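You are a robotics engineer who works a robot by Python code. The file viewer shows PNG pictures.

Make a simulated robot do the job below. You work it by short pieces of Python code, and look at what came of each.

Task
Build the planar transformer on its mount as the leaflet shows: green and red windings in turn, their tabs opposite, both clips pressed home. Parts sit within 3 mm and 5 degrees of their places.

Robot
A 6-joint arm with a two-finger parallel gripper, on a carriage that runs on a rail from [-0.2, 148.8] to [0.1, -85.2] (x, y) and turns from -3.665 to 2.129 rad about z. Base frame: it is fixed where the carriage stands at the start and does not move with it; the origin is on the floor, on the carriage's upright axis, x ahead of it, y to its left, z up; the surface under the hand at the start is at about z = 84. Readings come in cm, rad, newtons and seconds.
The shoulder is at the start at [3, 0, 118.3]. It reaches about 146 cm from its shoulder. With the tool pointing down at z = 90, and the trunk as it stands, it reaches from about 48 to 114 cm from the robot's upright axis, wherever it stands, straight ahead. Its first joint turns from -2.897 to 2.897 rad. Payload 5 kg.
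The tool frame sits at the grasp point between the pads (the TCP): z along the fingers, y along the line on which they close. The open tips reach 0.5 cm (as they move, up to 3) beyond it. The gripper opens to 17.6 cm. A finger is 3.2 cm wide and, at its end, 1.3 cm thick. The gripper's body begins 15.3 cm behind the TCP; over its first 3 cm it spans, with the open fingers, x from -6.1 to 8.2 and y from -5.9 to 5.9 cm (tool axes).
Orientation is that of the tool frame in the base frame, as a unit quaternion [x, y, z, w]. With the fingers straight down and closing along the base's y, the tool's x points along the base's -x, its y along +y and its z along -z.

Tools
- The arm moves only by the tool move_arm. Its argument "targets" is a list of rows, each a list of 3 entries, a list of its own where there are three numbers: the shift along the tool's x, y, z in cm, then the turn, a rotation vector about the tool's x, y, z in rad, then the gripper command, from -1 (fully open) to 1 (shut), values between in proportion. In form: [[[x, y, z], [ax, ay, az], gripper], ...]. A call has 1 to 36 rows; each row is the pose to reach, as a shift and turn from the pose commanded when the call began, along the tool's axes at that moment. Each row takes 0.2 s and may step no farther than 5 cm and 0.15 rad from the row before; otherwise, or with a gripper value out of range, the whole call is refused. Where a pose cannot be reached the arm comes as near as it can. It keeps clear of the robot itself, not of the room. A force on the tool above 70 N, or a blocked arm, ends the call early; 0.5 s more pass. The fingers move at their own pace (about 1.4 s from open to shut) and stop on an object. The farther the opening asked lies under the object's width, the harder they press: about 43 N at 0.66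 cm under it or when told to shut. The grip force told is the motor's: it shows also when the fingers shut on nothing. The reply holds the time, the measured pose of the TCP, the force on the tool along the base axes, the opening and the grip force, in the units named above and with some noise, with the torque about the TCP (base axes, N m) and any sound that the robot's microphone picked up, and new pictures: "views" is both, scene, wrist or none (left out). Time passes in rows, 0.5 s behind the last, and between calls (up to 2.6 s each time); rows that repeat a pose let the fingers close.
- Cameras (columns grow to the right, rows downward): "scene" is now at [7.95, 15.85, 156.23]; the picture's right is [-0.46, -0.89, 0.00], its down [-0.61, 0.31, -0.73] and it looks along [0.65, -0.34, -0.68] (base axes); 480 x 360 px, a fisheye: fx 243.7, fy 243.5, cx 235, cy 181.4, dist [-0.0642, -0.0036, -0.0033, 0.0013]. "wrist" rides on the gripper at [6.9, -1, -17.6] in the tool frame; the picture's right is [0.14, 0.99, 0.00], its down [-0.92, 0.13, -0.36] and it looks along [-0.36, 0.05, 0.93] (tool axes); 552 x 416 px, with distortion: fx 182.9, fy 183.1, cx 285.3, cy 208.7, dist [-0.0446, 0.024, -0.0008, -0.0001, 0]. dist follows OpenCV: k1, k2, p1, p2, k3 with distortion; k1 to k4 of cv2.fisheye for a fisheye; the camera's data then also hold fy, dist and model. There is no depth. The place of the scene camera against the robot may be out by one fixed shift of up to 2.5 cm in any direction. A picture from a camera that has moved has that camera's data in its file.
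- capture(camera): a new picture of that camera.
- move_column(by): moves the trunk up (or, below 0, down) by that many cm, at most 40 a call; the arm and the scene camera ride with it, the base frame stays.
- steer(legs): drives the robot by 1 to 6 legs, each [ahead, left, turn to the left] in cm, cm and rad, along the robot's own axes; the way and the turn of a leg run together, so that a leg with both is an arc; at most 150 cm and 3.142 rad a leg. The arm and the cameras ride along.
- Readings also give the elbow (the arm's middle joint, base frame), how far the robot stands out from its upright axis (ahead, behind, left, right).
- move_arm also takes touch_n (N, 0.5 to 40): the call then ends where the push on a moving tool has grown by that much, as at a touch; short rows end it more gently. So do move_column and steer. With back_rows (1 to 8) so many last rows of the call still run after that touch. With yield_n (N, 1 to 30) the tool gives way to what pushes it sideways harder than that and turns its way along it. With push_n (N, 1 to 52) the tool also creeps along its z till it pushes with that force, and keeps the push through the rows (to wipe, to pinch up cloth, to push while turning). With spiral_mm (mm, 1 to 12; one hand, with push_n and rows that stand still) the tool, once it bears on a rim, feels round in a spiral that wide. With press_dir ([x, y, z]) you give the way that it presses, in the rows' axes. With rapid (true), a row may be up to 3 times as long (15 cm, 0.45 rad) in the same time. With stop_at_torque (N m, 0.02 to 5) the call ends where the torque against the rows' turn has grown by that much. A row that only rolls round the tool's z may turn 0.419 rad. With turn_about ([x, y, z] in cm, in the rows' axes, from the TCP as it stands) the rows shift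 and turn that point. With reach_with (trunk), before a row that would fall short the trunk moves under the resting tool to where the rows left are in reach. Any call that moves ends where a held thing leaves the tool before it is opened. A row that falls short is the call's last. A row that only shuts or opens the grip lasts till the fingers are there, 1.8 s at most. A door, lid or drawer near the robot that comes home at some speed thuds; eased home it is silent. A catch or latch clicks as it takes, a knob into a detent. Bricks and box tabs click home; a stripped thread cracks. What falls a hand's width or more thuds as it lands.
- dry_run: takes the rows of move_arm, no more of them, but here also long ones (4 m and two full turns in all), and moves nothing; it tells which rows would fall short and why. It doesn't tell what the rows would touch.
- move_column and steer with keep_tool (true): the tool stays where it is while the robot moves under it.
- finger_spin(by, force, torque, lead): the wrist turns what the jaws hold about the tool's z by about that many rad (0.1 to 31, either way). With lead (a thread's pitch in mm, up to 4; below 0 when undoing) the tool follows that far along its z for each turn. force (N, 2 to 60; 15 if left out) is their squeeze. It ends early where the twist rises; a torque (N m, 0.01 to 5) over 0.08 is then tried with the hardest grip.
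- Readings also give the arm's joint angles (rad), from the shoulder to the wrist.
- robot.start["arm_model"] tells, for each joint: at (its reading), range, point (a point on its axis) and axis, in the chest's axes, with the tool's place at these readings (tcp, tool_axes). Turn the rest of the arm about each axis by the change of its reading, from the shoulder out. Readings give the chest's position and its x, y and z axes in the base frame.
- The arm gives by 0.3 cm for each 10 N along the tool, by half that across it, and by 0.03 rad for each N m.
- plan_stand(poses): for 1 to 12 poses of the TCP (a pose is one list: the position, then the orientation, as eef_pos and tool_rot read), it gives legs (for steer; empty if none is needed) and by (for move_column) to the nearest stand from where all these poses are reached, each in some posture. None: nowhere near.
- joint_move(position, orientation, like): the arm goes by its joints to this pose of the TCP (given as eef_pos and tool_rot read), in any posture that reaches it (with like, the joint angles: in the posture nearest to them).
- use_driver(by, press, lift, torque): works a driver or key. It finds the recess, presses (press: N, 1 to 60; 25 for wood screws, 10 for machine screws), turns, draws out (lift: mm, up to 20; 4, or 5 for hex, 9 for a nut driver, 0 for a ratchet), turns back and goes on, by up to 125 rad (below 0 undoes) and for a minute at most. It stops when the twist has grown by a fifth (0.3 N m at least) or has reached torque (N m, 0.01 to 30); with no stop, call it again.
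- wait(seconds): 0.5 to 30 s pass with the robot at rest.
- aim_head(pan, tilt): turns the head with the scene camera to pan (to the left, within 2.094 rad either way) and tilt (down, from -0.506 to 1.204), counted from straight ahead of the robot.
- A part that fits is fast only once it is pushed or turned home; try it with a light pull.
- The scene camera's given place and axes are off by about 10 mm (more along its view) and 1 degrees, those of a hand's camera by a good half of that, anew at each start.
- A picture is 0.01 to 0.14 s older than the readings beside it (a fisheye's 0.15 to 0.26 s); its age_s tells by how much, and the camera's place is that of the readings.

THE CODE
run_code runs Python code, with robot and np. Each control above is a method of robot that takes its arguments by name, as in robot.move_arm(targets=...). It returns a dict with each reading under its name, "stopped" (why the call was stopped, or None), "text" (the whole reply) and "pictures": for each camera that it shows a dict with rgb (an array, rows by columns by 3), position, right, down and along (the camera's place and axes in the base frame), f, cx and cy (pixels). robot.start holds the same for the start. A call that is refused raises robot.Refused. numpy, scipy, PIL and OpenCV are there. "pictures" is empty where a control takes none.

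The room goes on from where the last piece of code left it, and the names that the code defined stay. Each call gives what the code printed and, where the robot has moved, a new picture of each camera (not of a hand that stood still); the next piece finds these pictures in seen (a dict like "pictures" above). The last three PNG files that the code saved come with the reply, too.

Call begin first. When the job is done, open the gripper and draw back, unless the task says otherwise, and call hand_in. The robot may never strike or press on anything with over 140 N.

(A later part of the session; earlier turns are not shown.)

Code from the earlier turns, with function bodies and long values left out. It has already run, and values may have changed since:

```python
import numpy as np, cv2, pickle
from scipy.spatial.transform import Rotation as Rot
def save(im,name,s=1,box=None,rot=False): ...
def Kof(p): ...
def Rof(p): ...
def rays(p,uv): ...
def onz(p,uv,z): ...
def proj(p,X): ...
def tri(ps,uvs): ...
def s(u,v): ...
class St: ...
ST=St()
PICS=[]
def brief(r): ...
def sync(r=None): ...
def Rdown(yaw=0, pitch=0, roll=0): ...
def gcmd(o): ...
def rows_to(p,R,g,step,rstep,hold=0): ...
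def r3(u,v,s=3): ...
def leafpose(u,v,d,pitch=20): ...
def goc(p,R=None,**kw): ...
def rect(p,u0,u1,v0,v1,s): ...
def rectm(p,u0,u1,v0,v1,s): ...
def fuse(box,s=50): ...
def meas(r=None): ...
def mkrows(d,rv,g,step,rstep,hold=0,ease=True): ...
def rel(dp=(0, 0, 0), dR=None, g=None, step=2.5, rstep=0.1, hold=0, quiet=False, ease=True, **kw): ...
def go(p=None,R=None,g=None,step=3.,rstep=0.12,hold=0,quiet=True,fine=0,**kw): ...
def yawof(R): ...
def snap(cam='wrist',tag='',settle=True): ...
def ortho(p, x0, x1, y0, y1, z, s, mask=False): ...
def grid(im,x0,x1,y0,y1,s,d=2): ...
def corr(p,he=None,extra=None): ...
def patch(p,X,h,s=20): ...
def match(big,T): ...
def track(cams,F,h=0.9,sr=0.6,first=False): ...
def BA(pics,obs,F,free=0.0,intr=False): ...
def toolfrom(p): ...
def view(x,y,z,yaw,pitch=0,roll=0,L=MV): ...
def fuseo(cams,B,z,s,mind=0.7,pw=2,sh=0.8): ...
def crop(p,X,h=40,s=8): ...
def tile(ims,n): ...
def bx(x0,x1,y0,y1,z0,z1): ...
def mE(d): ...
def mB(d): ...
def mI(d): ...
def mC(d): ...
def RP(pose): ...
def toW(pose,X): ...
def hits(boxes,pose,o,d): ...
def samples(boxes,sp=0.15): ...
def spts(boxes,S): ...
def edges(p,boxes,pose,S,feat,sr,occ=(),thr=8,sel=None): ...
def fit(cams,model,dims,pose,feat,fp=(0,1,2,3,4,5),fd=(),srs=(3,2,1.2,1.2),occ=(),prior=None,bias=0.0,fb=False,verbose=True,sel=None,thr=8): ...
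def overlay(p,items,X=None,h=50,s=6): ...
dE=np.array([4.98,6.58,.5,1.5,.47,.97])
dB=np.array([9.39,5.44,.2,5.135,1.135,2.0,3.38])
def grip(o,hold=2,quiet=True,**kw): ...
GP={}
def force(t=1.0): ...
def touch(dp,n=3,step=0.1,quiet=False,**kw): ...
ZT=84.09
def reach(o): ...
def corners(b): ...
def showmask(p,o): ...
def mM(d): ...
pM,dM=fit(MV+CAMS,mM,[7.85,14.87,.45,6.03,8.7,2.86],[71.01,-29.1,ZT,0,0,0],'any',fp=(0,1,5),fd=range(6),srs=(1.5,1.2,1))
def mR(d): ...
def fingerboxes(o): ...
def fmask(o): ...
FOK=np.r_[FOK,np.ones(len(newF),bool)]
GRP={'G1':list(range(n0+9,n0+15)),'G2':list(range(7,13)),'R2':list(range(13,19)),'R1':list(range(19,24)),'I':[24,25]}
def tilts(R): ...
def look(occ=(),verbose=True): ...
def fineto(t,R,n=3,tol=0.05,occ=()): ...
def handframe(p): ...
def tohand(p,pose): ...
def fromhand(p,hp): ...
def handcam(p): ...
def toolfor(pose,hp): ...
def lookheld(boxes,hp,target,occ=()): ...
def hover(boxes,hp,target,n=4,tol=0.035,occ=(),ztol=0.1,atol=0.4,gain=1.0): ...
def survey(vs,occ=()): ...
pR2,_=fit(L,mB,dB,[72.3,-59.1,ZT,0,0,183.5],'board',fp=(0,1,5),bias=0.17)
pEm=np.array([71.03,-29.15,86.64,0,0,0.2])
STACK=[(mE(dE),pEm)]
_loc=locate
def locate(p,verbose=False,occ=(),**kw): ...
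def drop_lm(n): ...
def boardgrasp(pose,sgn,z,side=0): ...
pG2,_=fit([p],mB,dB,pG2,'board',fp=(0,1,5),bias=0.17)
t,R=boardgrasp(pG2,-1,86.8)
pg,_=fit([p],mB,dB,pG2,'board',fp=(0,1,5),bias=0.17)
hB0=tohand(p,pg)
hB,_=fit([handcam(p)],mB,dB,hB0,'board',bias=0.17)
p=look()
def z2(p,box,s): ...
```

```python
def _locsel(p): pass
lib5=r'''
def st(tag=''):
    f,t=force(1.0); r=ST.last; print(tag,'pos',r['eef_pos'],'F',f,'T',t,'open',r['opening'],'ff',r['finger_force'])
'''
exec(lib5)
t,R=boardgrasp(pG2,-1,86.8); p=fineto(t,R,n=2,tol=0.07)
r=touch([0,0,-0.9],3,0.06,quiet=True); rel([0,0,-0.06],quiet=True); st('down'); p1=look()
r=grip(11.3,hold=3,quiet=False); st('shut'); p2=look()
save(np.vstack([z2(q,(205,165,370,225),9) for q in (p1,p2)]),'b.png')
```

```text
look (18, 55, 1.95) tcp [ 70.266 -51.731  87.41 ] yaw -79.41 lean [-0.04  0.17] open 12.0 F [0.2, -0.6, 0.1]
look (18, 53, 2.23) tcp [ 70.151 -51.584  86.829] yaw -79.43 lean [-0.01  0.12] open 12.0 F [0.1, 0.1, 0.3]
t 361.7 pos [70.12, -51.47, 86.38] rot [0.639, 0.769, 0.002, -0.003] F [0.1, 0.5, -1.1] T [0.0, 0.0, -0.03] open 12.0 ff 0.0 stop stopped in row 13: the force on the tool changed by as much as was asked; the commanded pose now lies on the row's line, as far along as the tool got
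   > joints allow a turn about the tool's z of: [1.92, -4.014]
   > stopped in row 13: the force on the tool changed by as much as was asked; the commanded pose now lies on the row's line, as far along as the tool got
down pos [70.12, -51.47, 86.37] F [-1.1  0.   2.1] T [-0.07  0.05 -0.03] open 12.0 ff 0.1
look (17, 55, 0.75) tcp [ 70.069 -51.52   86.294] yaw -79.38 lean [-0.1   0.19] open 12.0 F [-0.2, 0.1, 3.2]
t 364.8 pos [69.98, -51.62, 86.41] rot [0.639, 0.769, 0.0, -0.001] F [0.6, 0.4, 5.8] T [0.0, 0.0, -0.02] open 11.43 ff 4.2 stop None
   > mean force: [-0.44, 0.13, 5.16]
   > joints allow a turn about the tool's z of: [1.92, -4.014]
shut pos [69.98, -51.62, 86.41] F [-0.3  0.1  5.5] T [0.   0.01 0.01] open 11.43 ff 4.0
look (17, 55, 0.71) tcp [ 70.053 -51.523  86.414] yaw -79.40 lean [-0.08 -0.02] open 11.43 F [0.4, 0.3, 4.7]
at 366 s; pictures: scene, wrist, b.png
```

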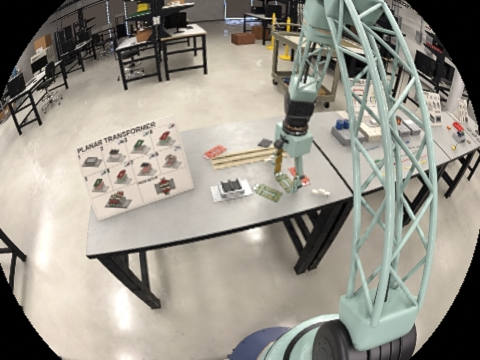

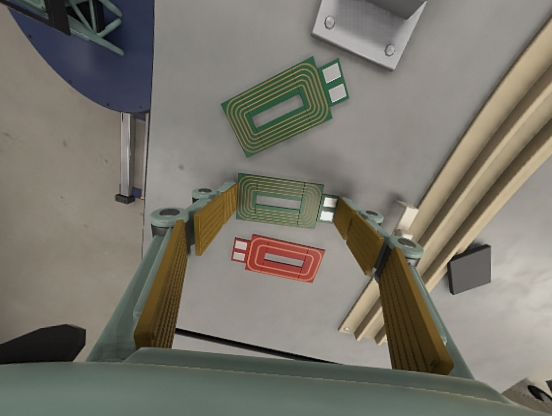

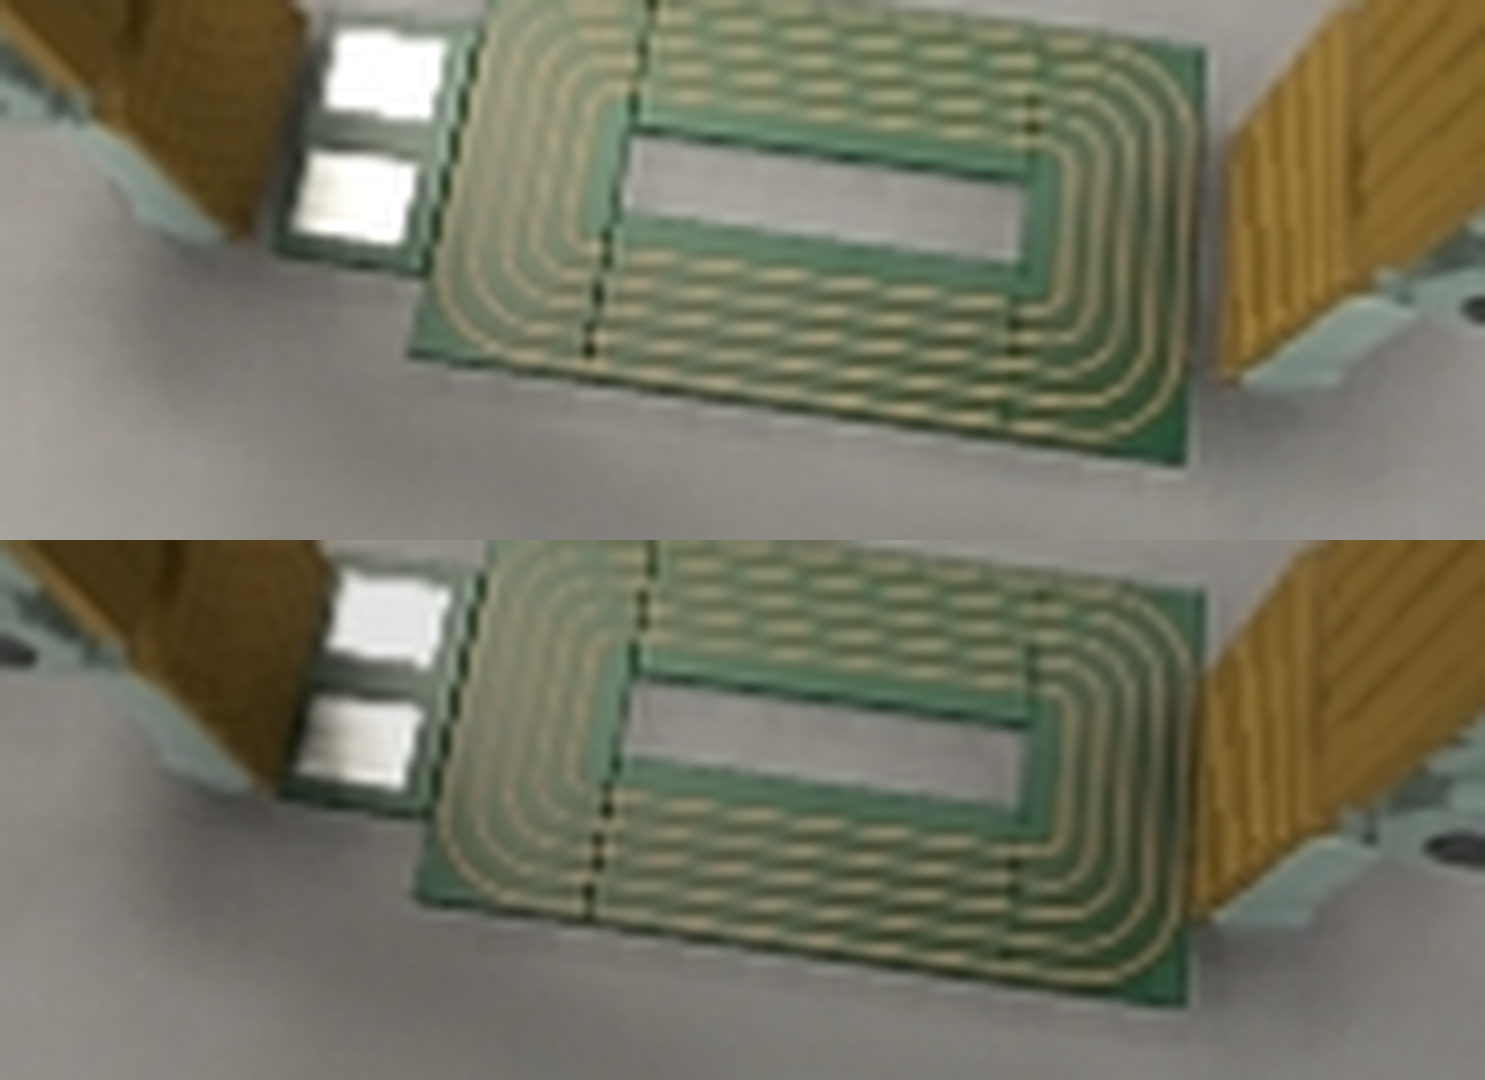

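```python
pg,_=fit([p2],mB,dB,pG2,'board',fp=(0,1,5),bias=0.17); hB0=tohand(p2,pg); print(hB0)
rel([0,0,1.2],step=0.15); st(); p=look()
hB,_=fit([handcam(p)],mB,dB,hB0,'board',bias=0.17)
save(overlay(handcam(p),[(mB(dB),hB)],X=[0,0,-2.3],h=75,s=8),'a.png')
```

```text
pose [ 69.107 -51.76   84.09    0.      0.     10.767] dims  n 254 mad 0.21 bias 0.17 sd [0.015 0.006 0.109]
[ 0.059 -0.97  -2.325  0.005 -0.084 90.168]
t 368.8 pos [70.2, -51.61, 87.42] rot [0.639, 0.769, 0.0, -0.002] F [0.2, -0.2, -0.3] T [0.06, 0.0, 0.03] open 11.43 ff 3.0 stop None
   > joints allow a turn about the tool's z of: [1.92, -4.014]
 pos [70.19, -51.39, 87.33] F [ 0.8 -0.1 -1.2] T [ 0.03 -0.01 -0.03] open 11.43 ff 3.7
look (18, 40, 0.73) tcp [ 70.138 -51.518  87.316] yaw -79.40 lean [-0.06  0.04] open 11.43 F [-0.5, 1.3, 0.1]
pose [ 0.035 -0.986 -2.284 -2.325 -1.12  90.552] dims  n 159 mad 0.12 bias 0.17 sd [0.03  0.032 0.095 1.173 1.018 0.34 ]
at 370 s; pictures: scene, wrist, a.png
```

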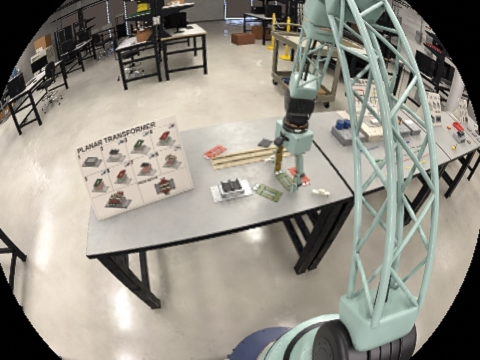

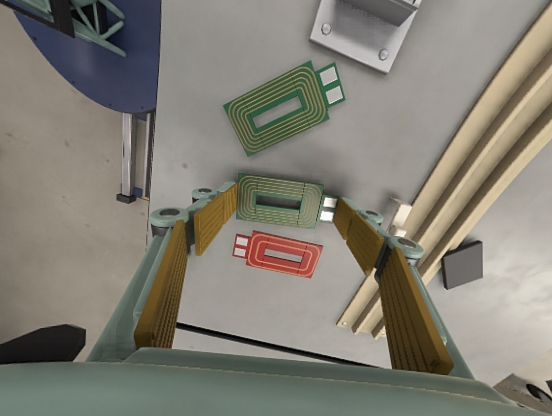

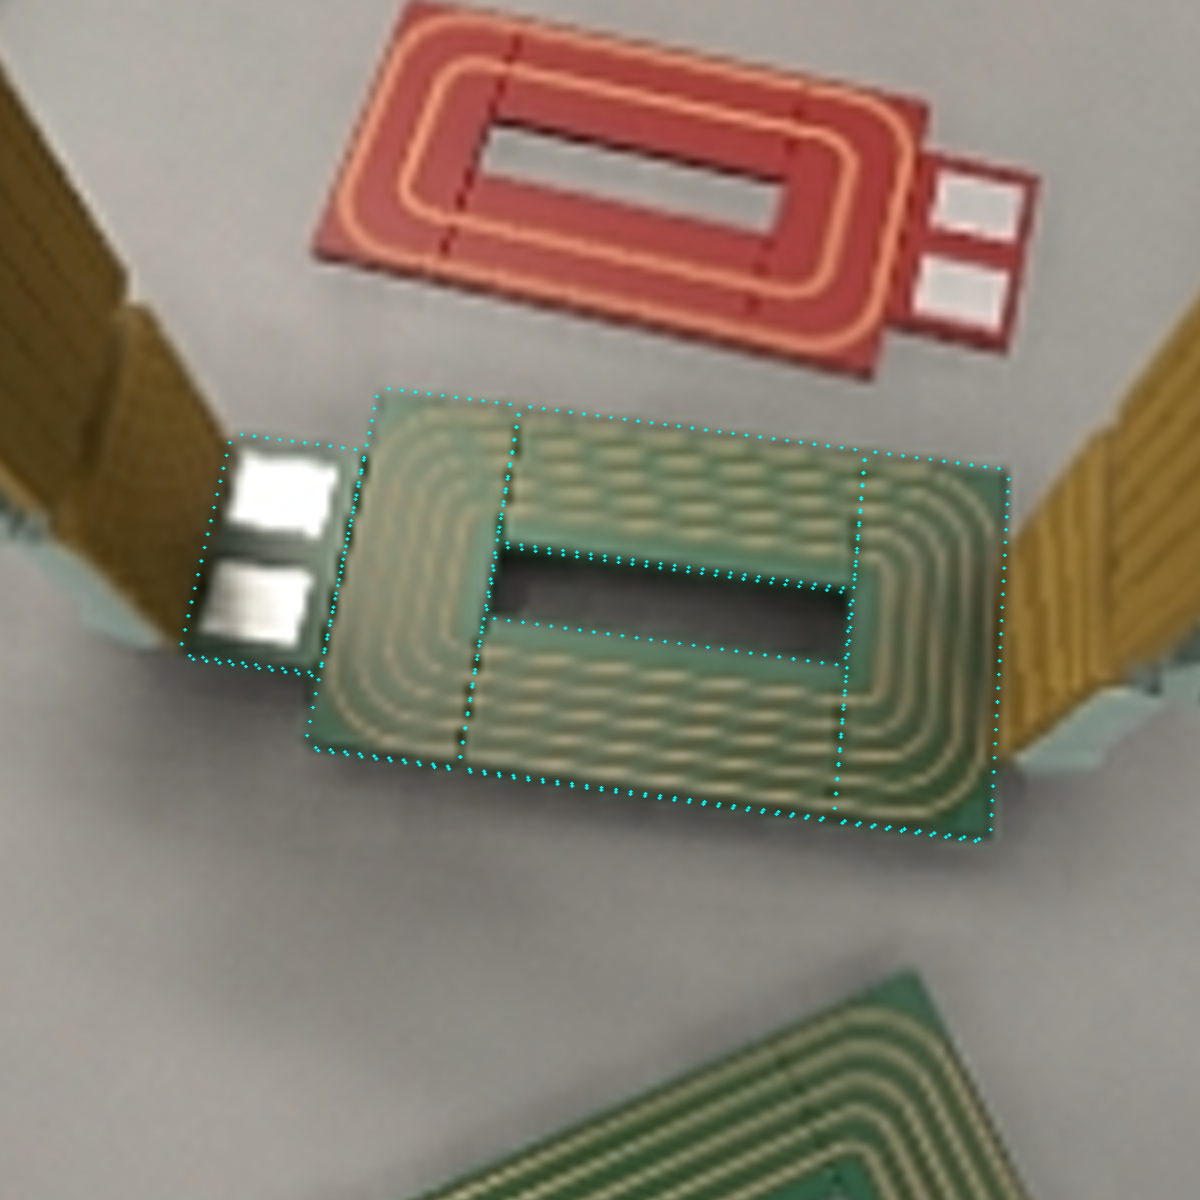

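```python
pA=p
def padpos(p,hp):
    # subpixel picture position of the two solder pads and the traces relative to a reference: returns top-view of the board
    q=handcam(p); s=30; a=np.arange(-5.2,7.2,1/s); b=np.arange(-3.2,3.2,1/s); X,Y=np.meshgrid(a,-b)
    m=proj(q,toW(hp,np.stack([X,Y,np.full_like(X,.2)],-1).reshape(-1,3))).reshape(*X.shape,2).astype(np.float32)
    return cv2.remap(p['rgb'],m[...,0],m[...,1],cv2.INTER_CUBIC)
def creep(pa,pb,hp):
    A,B_=[cv2.cvtColor(padpos(q,hp),cv2.COLOR_RGB2GRAY).astype(np.float32) for q in (pa,pb)]
    out=[]
    for x0,x1 in((22,72),(240,290),(305,350)):
        y0,y1=(30,162) if x0<300 else (52,140)
        hp_=lambda a:a-cv2.GaussianBlur(a,(0,0),6)
        c=cv2.matchTemplate(hp_(B_)[y0-5:y1+5,x0-5:x1+5],hp_(A)[y0:y1,x0:x1],cv2.TM_CCOEFF_NORMED); j,i=np.unravel_index(c.argmax(),c.shape)
        if 0<j<10 and 0<i<10:
            sp=lambda a,b,c_: 0.5*(a-c_)/(a-2*b+c_-1e-9); out.append(np.round([(i-5+sp(*c[j,i-1:i+2]))/30,-(j-5+sp(*c[j-1:j+2,i]))/30,c[j,i]],3))
        else: out.append(None)
    print('creep (dx,dy cm, corr):',out)
rel([0,0,0.4],step=0.2,quiet=True)
go(None,Rdown(0),rstep=0.08); st(); pB=look(); creep(pA,pB,hB0)
go(None,Rdown(90),rstep=0.08); st(); pC=look(); creep(pA,pC,hB0)
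for q in (pB,pC): fit([handcam(q)],mB,dB,hB0,'board',fp=(0,1,2,5),bias=0.17)
save(overlay(handcam(pC),[(mB(dB),hB0)],X=[0,0,-2.3],h=75,s=8),'a.png')
```

```text
pos [70.04, -51.6, 87.69] F [ 0.3 -0.9  0.2] T [-0.05  0.03 -0.02] open 11.43 ff 3.3
look (10, 104, 0.72) tcp [ 69.993 -51.552  87.765] yaw 0.43 lean [-0.2   0.11] open 11.43 F [0.0, 0.7, -0.4]
creep (dx,dy cm, corr): [array([-0.001,  0.   ,  0.904]), array([ 0.001, -0.001,  0.834]), array([-0.027,  0.009,  0.875])]
 pos [70.15, -51.72, 87.73] F [ 0.  -0.2 -0.3] T [ 0.    0.01 -0.02] open 11.43 ff 3.9
look (12, 142, 0.6) tcp [ 70.132 -51.582  87.789] yaw 89.86 lean [ 0.19 -0.19] open 11.43 F [-0.5, -0.8, 0.9]
creep (dx,dy cm, corr): [array([-0.001, -0.   ,  0.987]), array([ 0.   , -0.001,  0.832]), array([-0.019,  0.013,  0.871])]
pose [ 0.029 -1.001 -2.218  0.005 -0.084 90.406] dims  n 156 mad 0.13 bias 0.17 sd [0.018 0.022 0.048 0.146]
pose [ 0.047 -0.973 -2.286  0.005 -0.084 90.228] dims  n 189 mad 0.17 bias 0.17 sd [0.013 0.015 0.043 0.112]
at 383 s; pictures: scene, wrist, a.png
```

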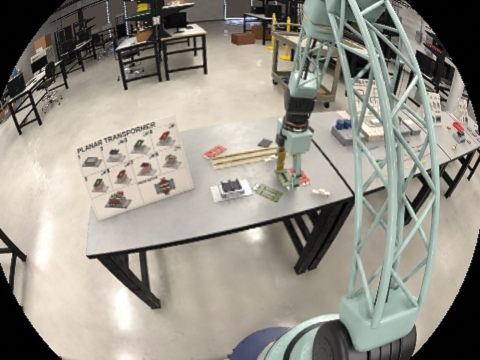

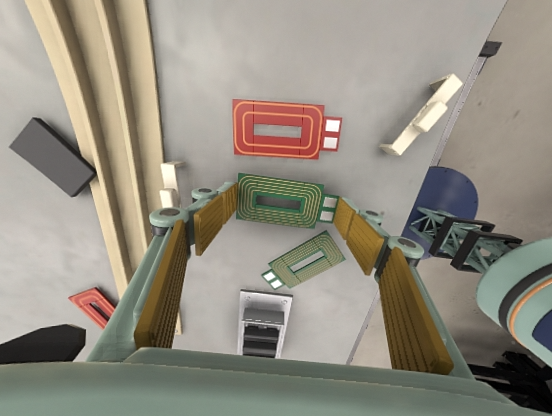

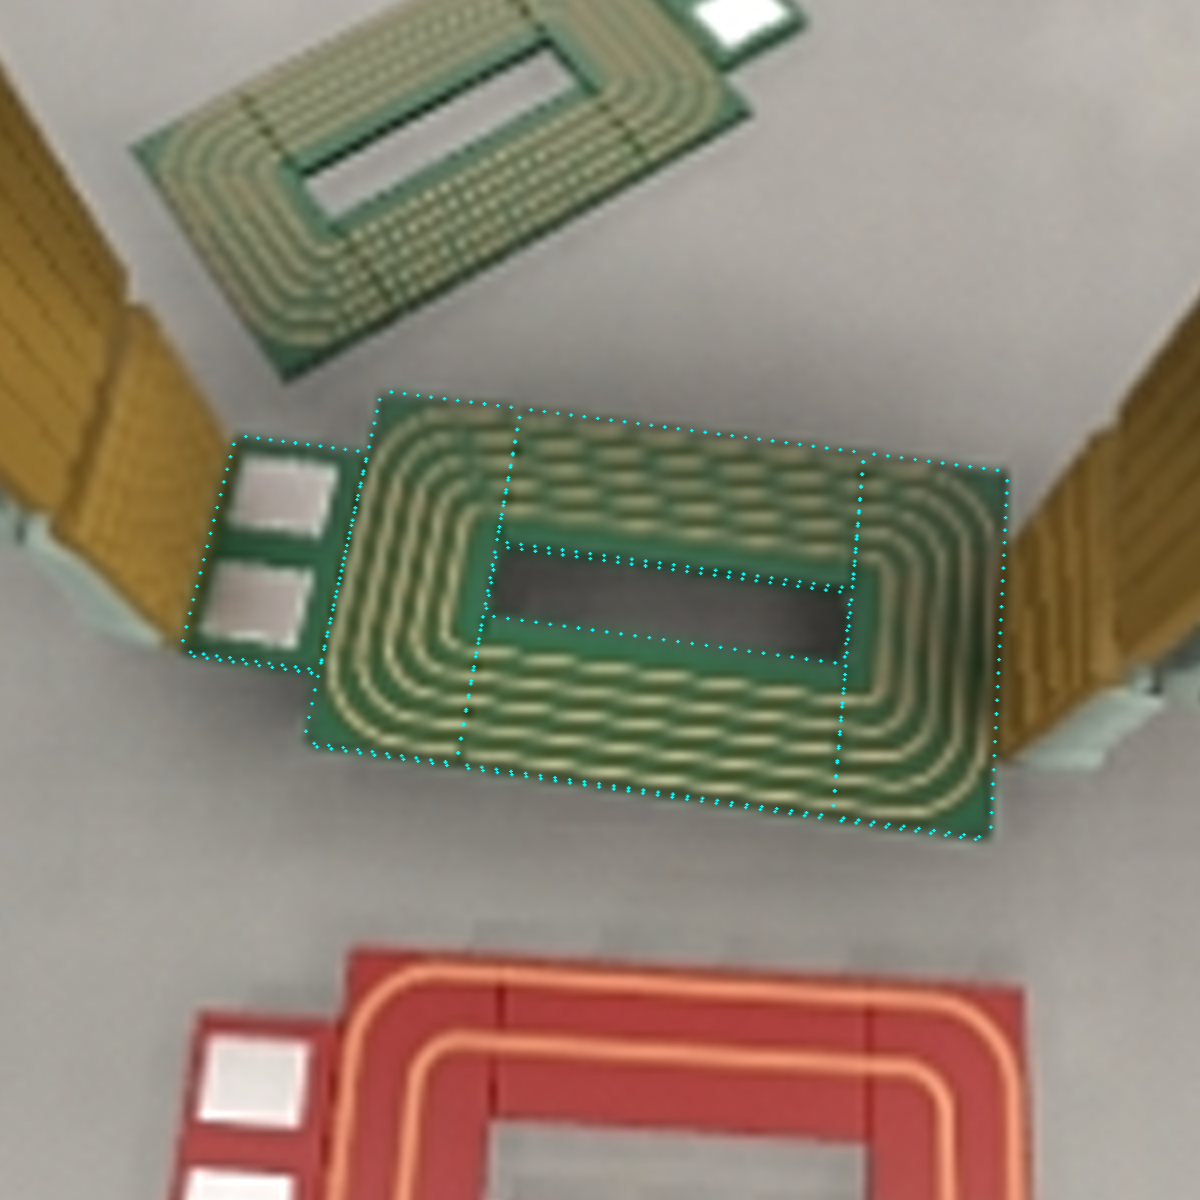

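```python
hB=np.array([0.055,-0.975,-2.315,0,0,90.2])
tg=np.r_[pEm[:2],89.3,0,0,180.2]; t,R=toolfor(tg,hB)
go([70,-48,t[2]],step=1.0); go(t,R,step=1.5)
p,w,e=hover(mB(dB),hB,tg,n=1); creep(pA,p,hB0)
tg[2]=88.42; p,w,e=hover(mB(dB),hB,tg,n=6,tol=0.03); creep(pA,p,hB0)
save(overlay(p,[(mB(dB),w),(mE(dE),pEm),(mM(dM),pM)],h=70,s=8),'a.png'); save(crop(p,w[:3],60,10),'b.png')
```

```text
held (15, 126, 0.43) z 89.307 err [ 0.001 -0.001  0.007 -0.36  -0.096 -0.207] F [-0.2, -0.4, 0.8] T [0.02, -0.02, 0.01] open 11.43
creep (dx,dy cm, corr): [array([-0.001, -0.   ,  0.986]), array([ 0.   , -0.001,  0.827]), array([-0.017,  0.01 ,  0.88 ])]
held (15, 126, 0.43) z 89.309 err [ 0.    -0.004  0.889 -0.357 -0.099 -0.201] F [0.9, -0.2, 0.0] T [-0.01, 0.0, 0.0] open 11.43
held (16, 126, 0.48) z 88.514 err [-0.075 -0.018  0.094  0.019  0.036  0.207] F [-0.5, -0.4, -0.6] T [-0.03, 0.03, 0.0] open 11.43
held (15, 126, 0.48) z 88.403 err [ 0.049  0.048 -0.017 -0.016  0.029  0.2  ] F [-1.1, -0.6, -1.0] T [-0.03, -0.02, 0.0] open 11.43
held (15, 127, 0.47) z 88.392 err [ 0.025 -0.052 -0.028  0.012  0.016 -0.291] F [-0.2, 0.4, -0.3] T [0.0, 0.02, 0.01] open 11.43
held (15, 128, 0.48) z 88.522 err [ 0.034 -0.041  0.102  0.012  0.023  0.209] F [-0.5, 0.6, -1.0] T [0.04, 0.02, -0.03] open 11.43
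held (15, 128, 0.48) z 88.361 err [-0.058  0.081 -0.059  0.037  0.025 -0.28 ] F [-0.6, -0.1, -0.8] T [0.0, -0.01, 0.01] open 11.43
held (15, 128, 0.51) z 88.349 err [-0.093 -0.005 -0.071  0.059  0.04   0.215] F [0.2, -0.2, -0.4] T [-0.05, -0.03, 0.0] open 11.43
creep (dx,dy cm, corr): [array([-0.001, -0.   ,  0.988]), array([ 0.   , -0.001,  0.829]), array([-0.017,  0.009,  0.88 ])]
at 396 s; pictures: scene, wrist, a.png, b.png
```

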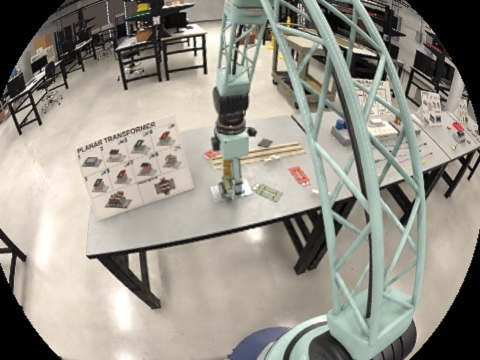

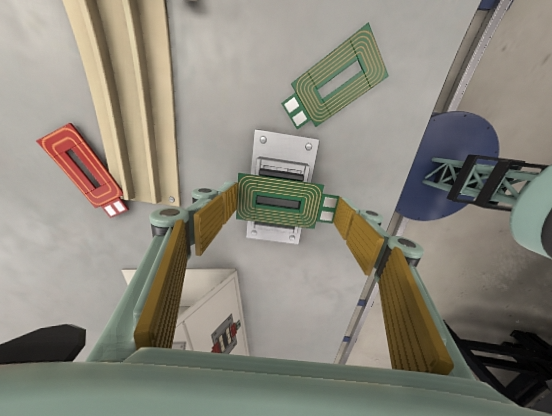

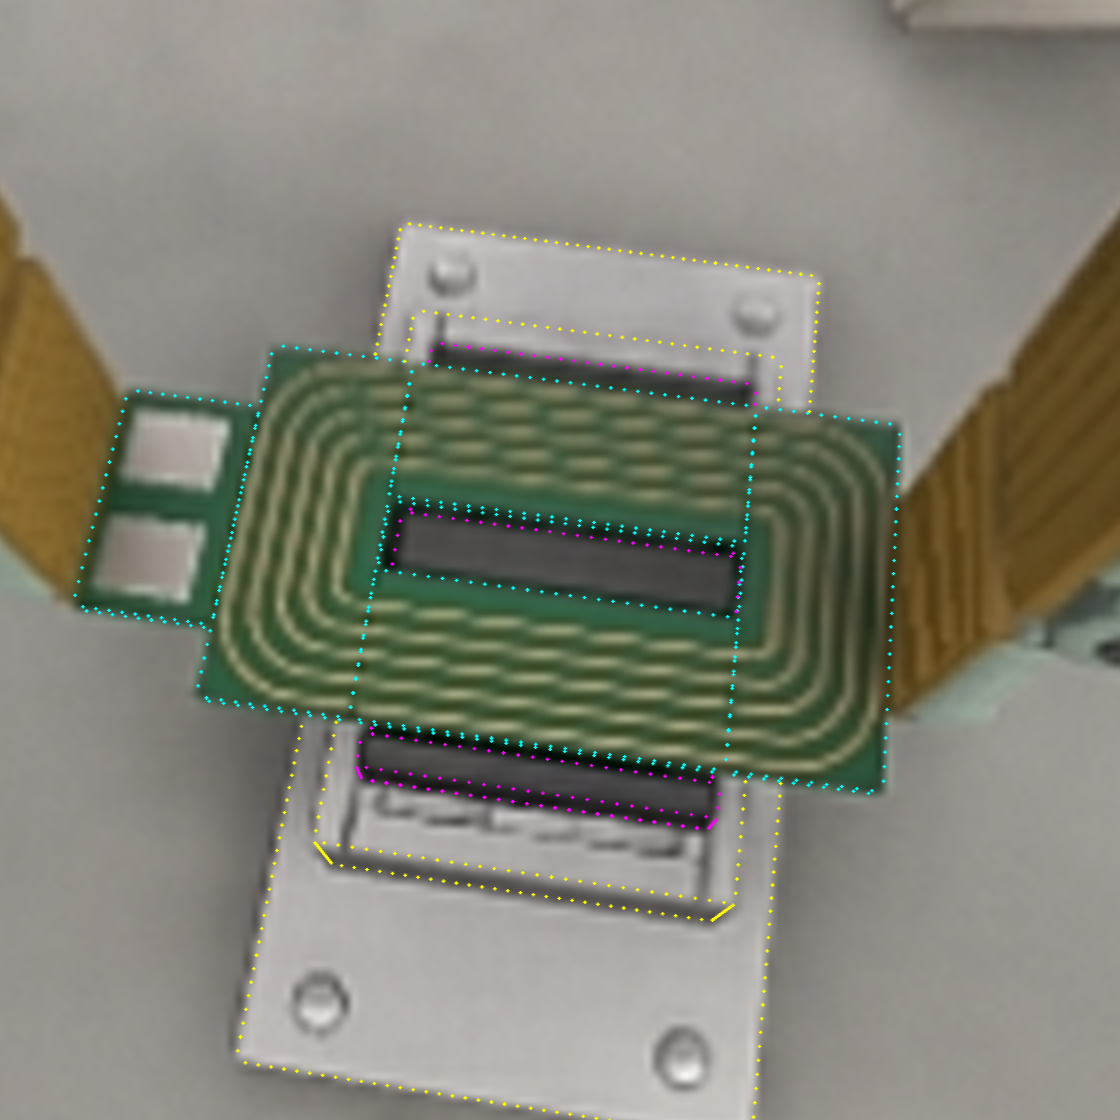

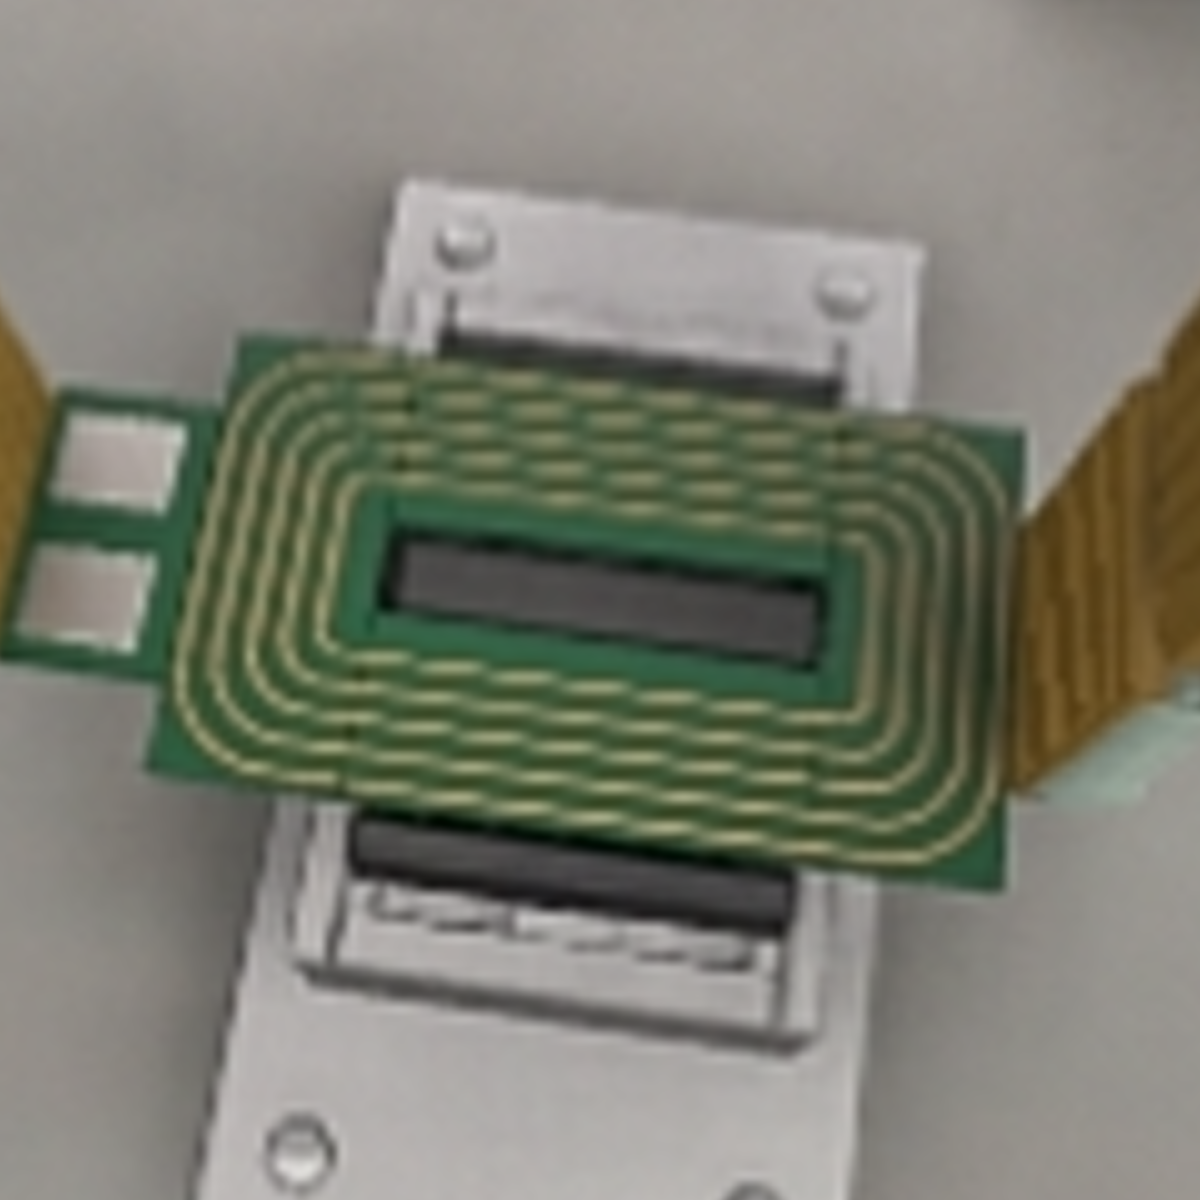

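```python
def settle(boxes,hp,target,n=5,tol=0.04,g0=0.5):
    t,R=toolfor(target,hp)
    for i in range(n+1):
        p,w,e=lookheld(boxes,hp,target)
        if i==n or (abs(e[:2]).max()<tol and abs(e[2])<0.12 and abs(e[3:]).max()<0.5): break
        t0,R0=toolfrom(p); g=g0 if abs(e[:3]).max()<0.2 else 1
        rel((t-t0)*g,Rot.from_rotvec((R*R0.inv()).as_rotvec()*g*0.6),quiet=True,hold=1,step=0.5)
    return p,w,e
tg[2]=88.35; p,w,e=settle(mB(dB),hB,tg)
r=touch([0,0,-0.5],2,0.07,quiet=True); p,w,e=lookheld(mB(dB),hB,tg); creep(pA,p,hB0)
save(crop(p,w[:3],60,10),'b.png')
```

```text
held (15, 128, 0.49) z 88.346 err [-0.092 -0.006 -0.004  0.056  0.031  0.212] F [0.3, 0.6, -0.5] T [0.01, -0.01, 0.0] open 11.43
held (15, 126, 0.45) z 88.339 err [ 0.008 -0.037 -0.011  0.033  0.016  0.218] F [0.3, 0.4, -0.2] T [0.01, -0.04, 0.0] open 11.43
held (15, 128, 0.46) z 87.928 err [ 0.071 -0.037 -0.422 -0.     0.01   0.206] F [0.6, 0.3, -0.5] T [0.04, 0.03, -0.02] open 11.43
creep (dx,dy cm, corr): [array([-0.   , -0.   ,  0.988]), array([ 0.001, -0.001,  0.829]), array([-0.018,  0.01 ,  0.881])]
at 400 s; pictures: scene, wrist, b.png
```

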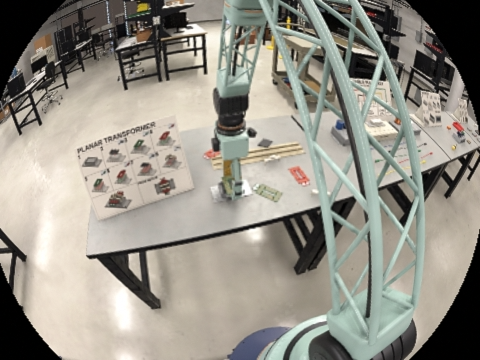

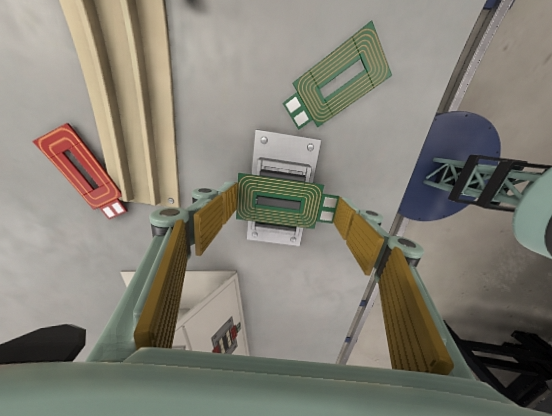

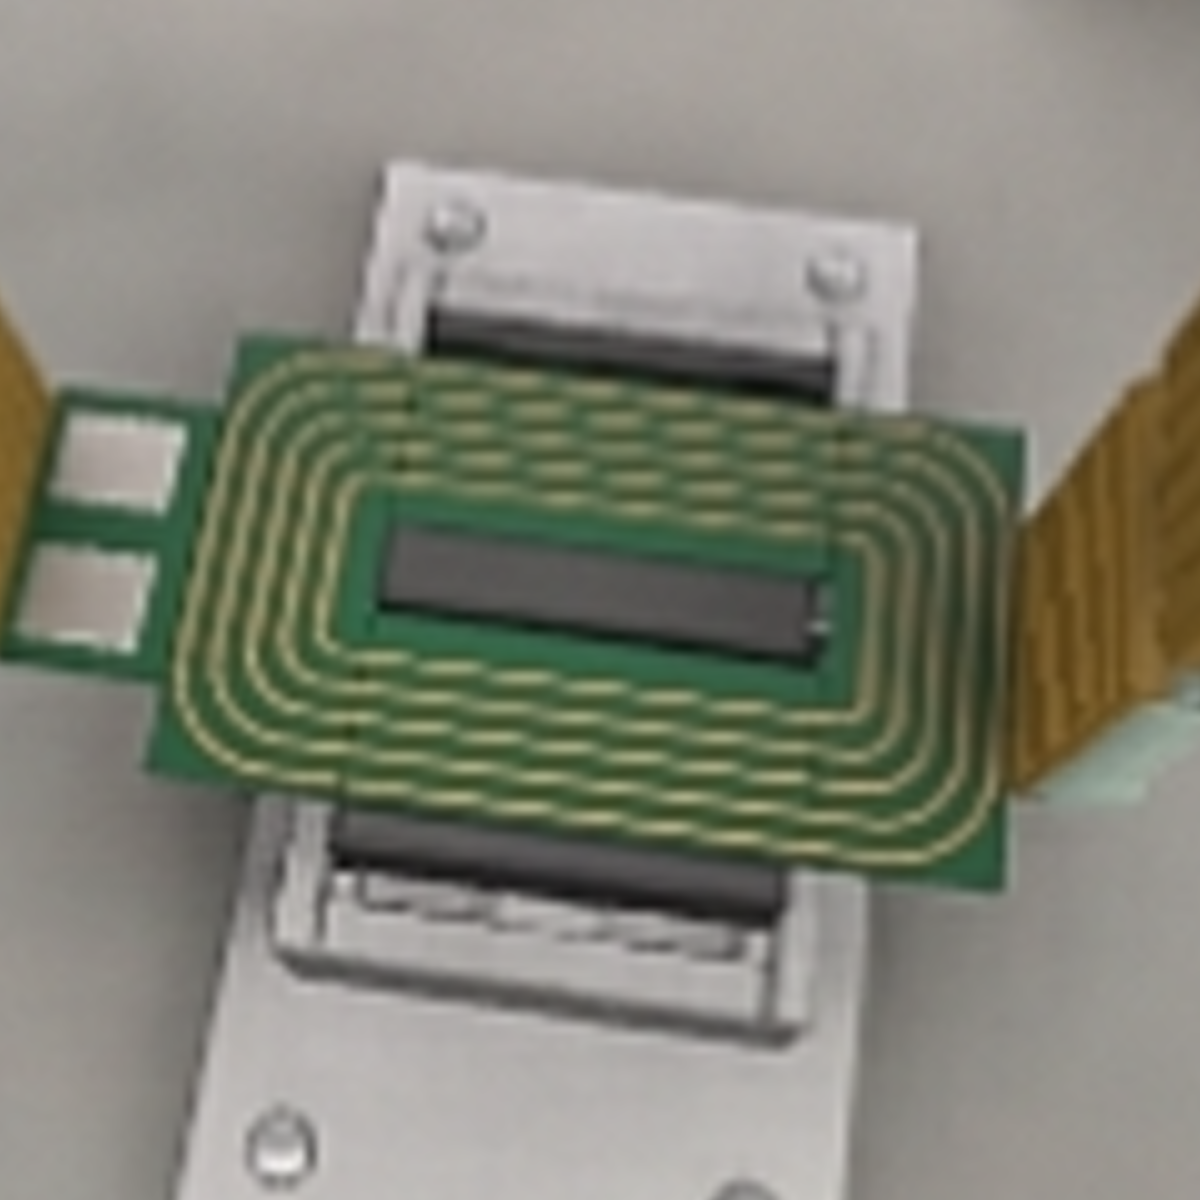

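```python
r=touch([-0.035,0.025,-0.72],2,0.07,quiet=True); p,w,e=lookheld(mB(dB),hB,tg); creep(pA,p,hB0)
if w[2]>87.2 and not r['stopped']:
    r=touch([0,0,87.13-w[2]],2,0.05,quiet=True); p,w,e=lookheld(mB(dB),hB,tg); creep(pA,p,hB0)
save(crop(p,w[:3],60,10),'b.png')
```

```text
t 402.7 pos [70.05, -29.13, 89.35] rot [0.708, -0.706, 0.001, 0.0] F [-0.4, -0.6, 0.1] T [-0.02, -0.01, -0.02] open 11.43 ff 3.4 stop stopped in row 11: the force on the tool changed by as much as was asked; the commanded pose now lies on the row's line, as far along as the tool got
   > joints allow a turn about the tool's z of: [4.538, -1.396]
   > stopped in row 11: the force on the tool changed by as much as was asked; the commanded pose now lies on the row's line, as far along as the tool got
held (14, 130, 0.52) z 87.200 err [ 0.013 -0.006 -1.15   0.027  0.002  0.217] F [0.2, 0.2, -0.4] T [-0.03, 0.02, 0.03] open 11.43
creep (dx,dy cm, corr): [array([-0.001, -0.   ,  0.988]), array([ 0.001, -0.002,  0.826]), array([-0.018,  0.009,  0.88 ])]
at 403 s; pictures: scene, wrist, b.png
```

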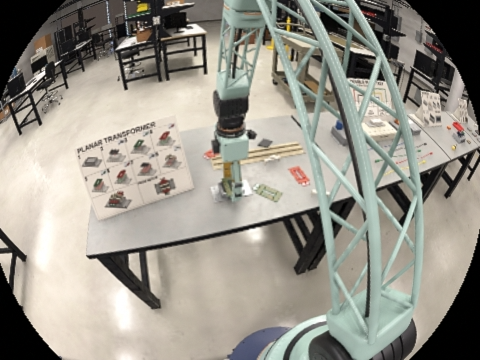

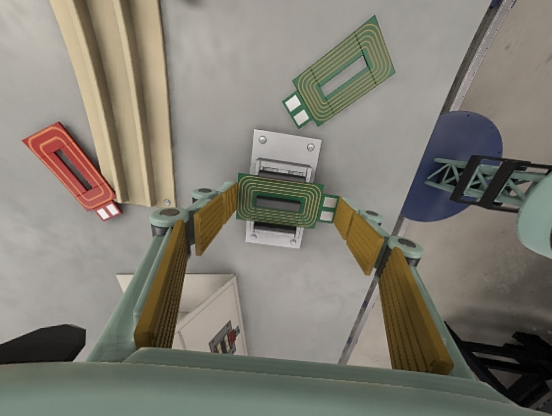

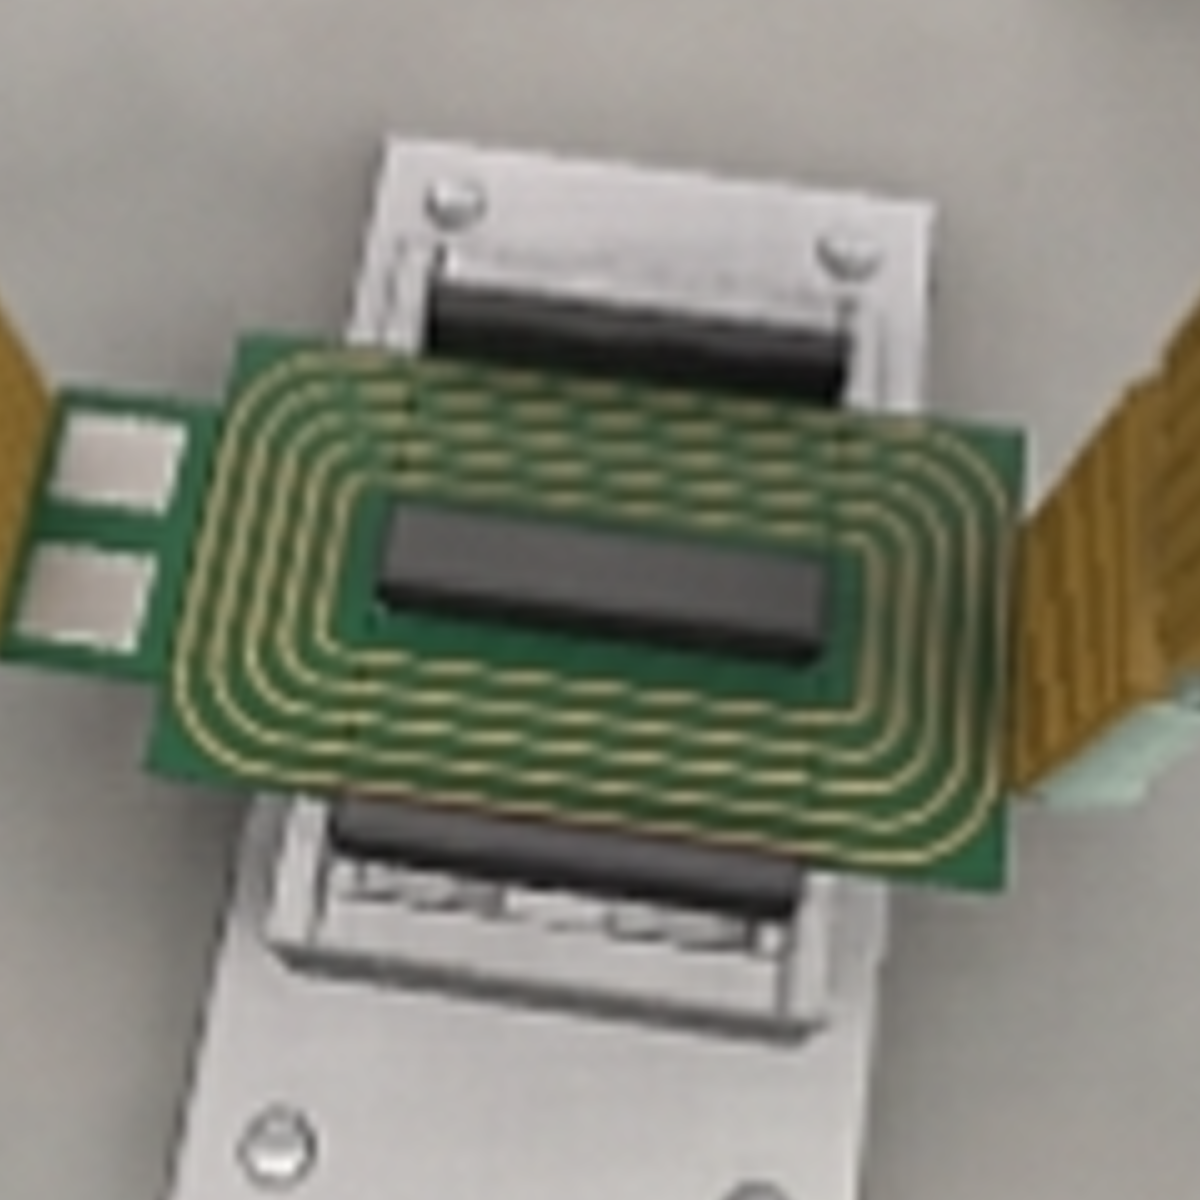

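```python
grip(12.6,quiet=False); rel([0,0,2.5],step=0.8,quiet=True)
p=look(); pB1,_=fit([p],mB,dB,np.r_[pEm[:2],87.16,0,0,180.2],'any',fp=(0,1,2,5),bias=0.17,occ=STACK,srs=(1.5,1.2)); STACK.append((mB(dB),pB1))
save(overlay(p,STACK[::-1],h=60,s=8),'a.png')
def pickflat(pose,sgn,name,side=0,zoff=0,cmd=11.3):
    t,R=boardgrasp(pose,sgn,88.0,side); go(t,R,step=1.5); p=look()
    pose2,_=fit([p],mB,dB,pose,'board',fp=(0,1,5),bias=0.17)
    assert np.linalg.norm(pose2[:2]-pose[:2])<0.25, 'board moved'
    if name: drop_lm(name)
    grip(11.95); t,R=boardgrasp(pose2,sgn,86.85,side); p=fineto(t,R,n=2,tol=0.08)
    r=touch([0,0,-0.9],3,0.06,quiet=True); rel([0,0,-0.06],quiet=True); st('down'); p1=look()
    r=grip(cmd,hold=3); st('shut'); p2=look()
    pg,_=fit([p2],mB,dB,pose2,'board',fp=(0,1,5),bias=0.17); h0=tohand(p2,pg); print('hand',h0)
    save(np.vstack([z2(q,(205,165,370,225),9) for q in (p1,p2)]),'b.png')
    return h0,p2
go([71,-50,92.5],Rdown(0)); go([71.2,-59.1,90],Rdown(-85.4))
hB0,pA=pickflat(pR2,1,'R2')
```

```text
t 404.2 pos [70.05, -29.13, 89.35] rot [0.708, -0.706, 0.001, 0.0] F [0.9, -0.9, 0.6] T [-0.01, -0.02, 0.0] open 12.55 ff 0.1 stop None
   > mean force: [0.04, -0.11, 0.26]
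   > joints allow a turn about the tool's z of: [4.538, -1.396]
look (15, 176, 0.58) tcp [ 70.075 -29.134  92.047] yaw 90.21 lean [ 0.01 -0.02] open 12.55 F [0.8, 0.0, -0.7]
pose [ 71.04  -29.161  87.183   0.      0.    180.338] dims  n 152 mad 0.13 bias 0.17 sd [0.008 0.012 0.03  0.109]
look (13, 0, 1.84) tcp [ 71.116 -59.089  88.131] yaw -85.51 lean [-0.23  0.15] open 12.55 F [-0.3, -0.4, 0.0]
pose [ 72.251 -59.057  84.09    0.      0.    184.545] dims  n 309 mad 0.21 bias 0.17 sd [0.011 0.006 0.105]
look (6, 0, 2.31) tcp [ 71.098 -59.087  88.108] yaw -85.52 lean [-0.19  0.2 ] open 11.96 F [0.3, -0.6, -0.4]
look (3, 0, 1.47) tcp [ 71.285 -59.145  86.762] yaw -85.48 lean [-0.3  -0.24] open 11.96 F [-0.5, 0.6, 0.3]
look (3, 0, 1.47) tcp [ 71.285 -59.145  86.872] yaw -85.47 lean [ 0.36 -0.05] open 11.96 F [0.1, 0.3, -0.5]
t 421.6 pos [71.32, -59.19, 86.35] rot [0.678, 0.735, 0.001, 0.002] F [0.5, -0.2, 0.9] T [0.01, 0.07, -0.01] open 11.96 ff 0.1 stop stopped in row 14: the force on the tool changed by as much as was asked; the commanded pose now lies on the row's line, as far along as the tool got
   > joints allow a turn about the tool's z of: [1.92, -4.014]
   > stopped in row 14: the force on the tool changed by as much as was asked; the commanded pose now lies on the row's line, as far along as the tool got
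down pos [71.33, -59.15, 86.33] F [-0.4 -0.5  2.3] T [-0.03  0.05  0.02] open 12.02 ff 0.7
look (3, 0, 1.6) tcp [ 71.203 -59.088  86.276] yaw -85.28 lean [ 0.08 -0.17] open 12.02 F [-0.8, -0.3, 1.8]
shut pos [71.27, -59.07, 86.57] F [-1.1 -2.5 10.7] T [ 0.    0.05 -0.03] open 11.08 ff 3.5
look (3, 0, 1.76) tcp [ 71.232 -59.087  86.642] yaw -85.30 lean [-0.01 -0.12] open 11.08 F [-1.0, -1.4, 11.6]
pose [ 72.247 -59.035  84.09    0.      0.    184.675] dims  n 259 mad 0.21 bias 0.17 sd [0.015 0.006 0.103]
hand [  0.026   1.017  -2.551  -0.12    0.019 -90.029]
at 426 s; pictures: scene, wrist, a.png, b.png
```

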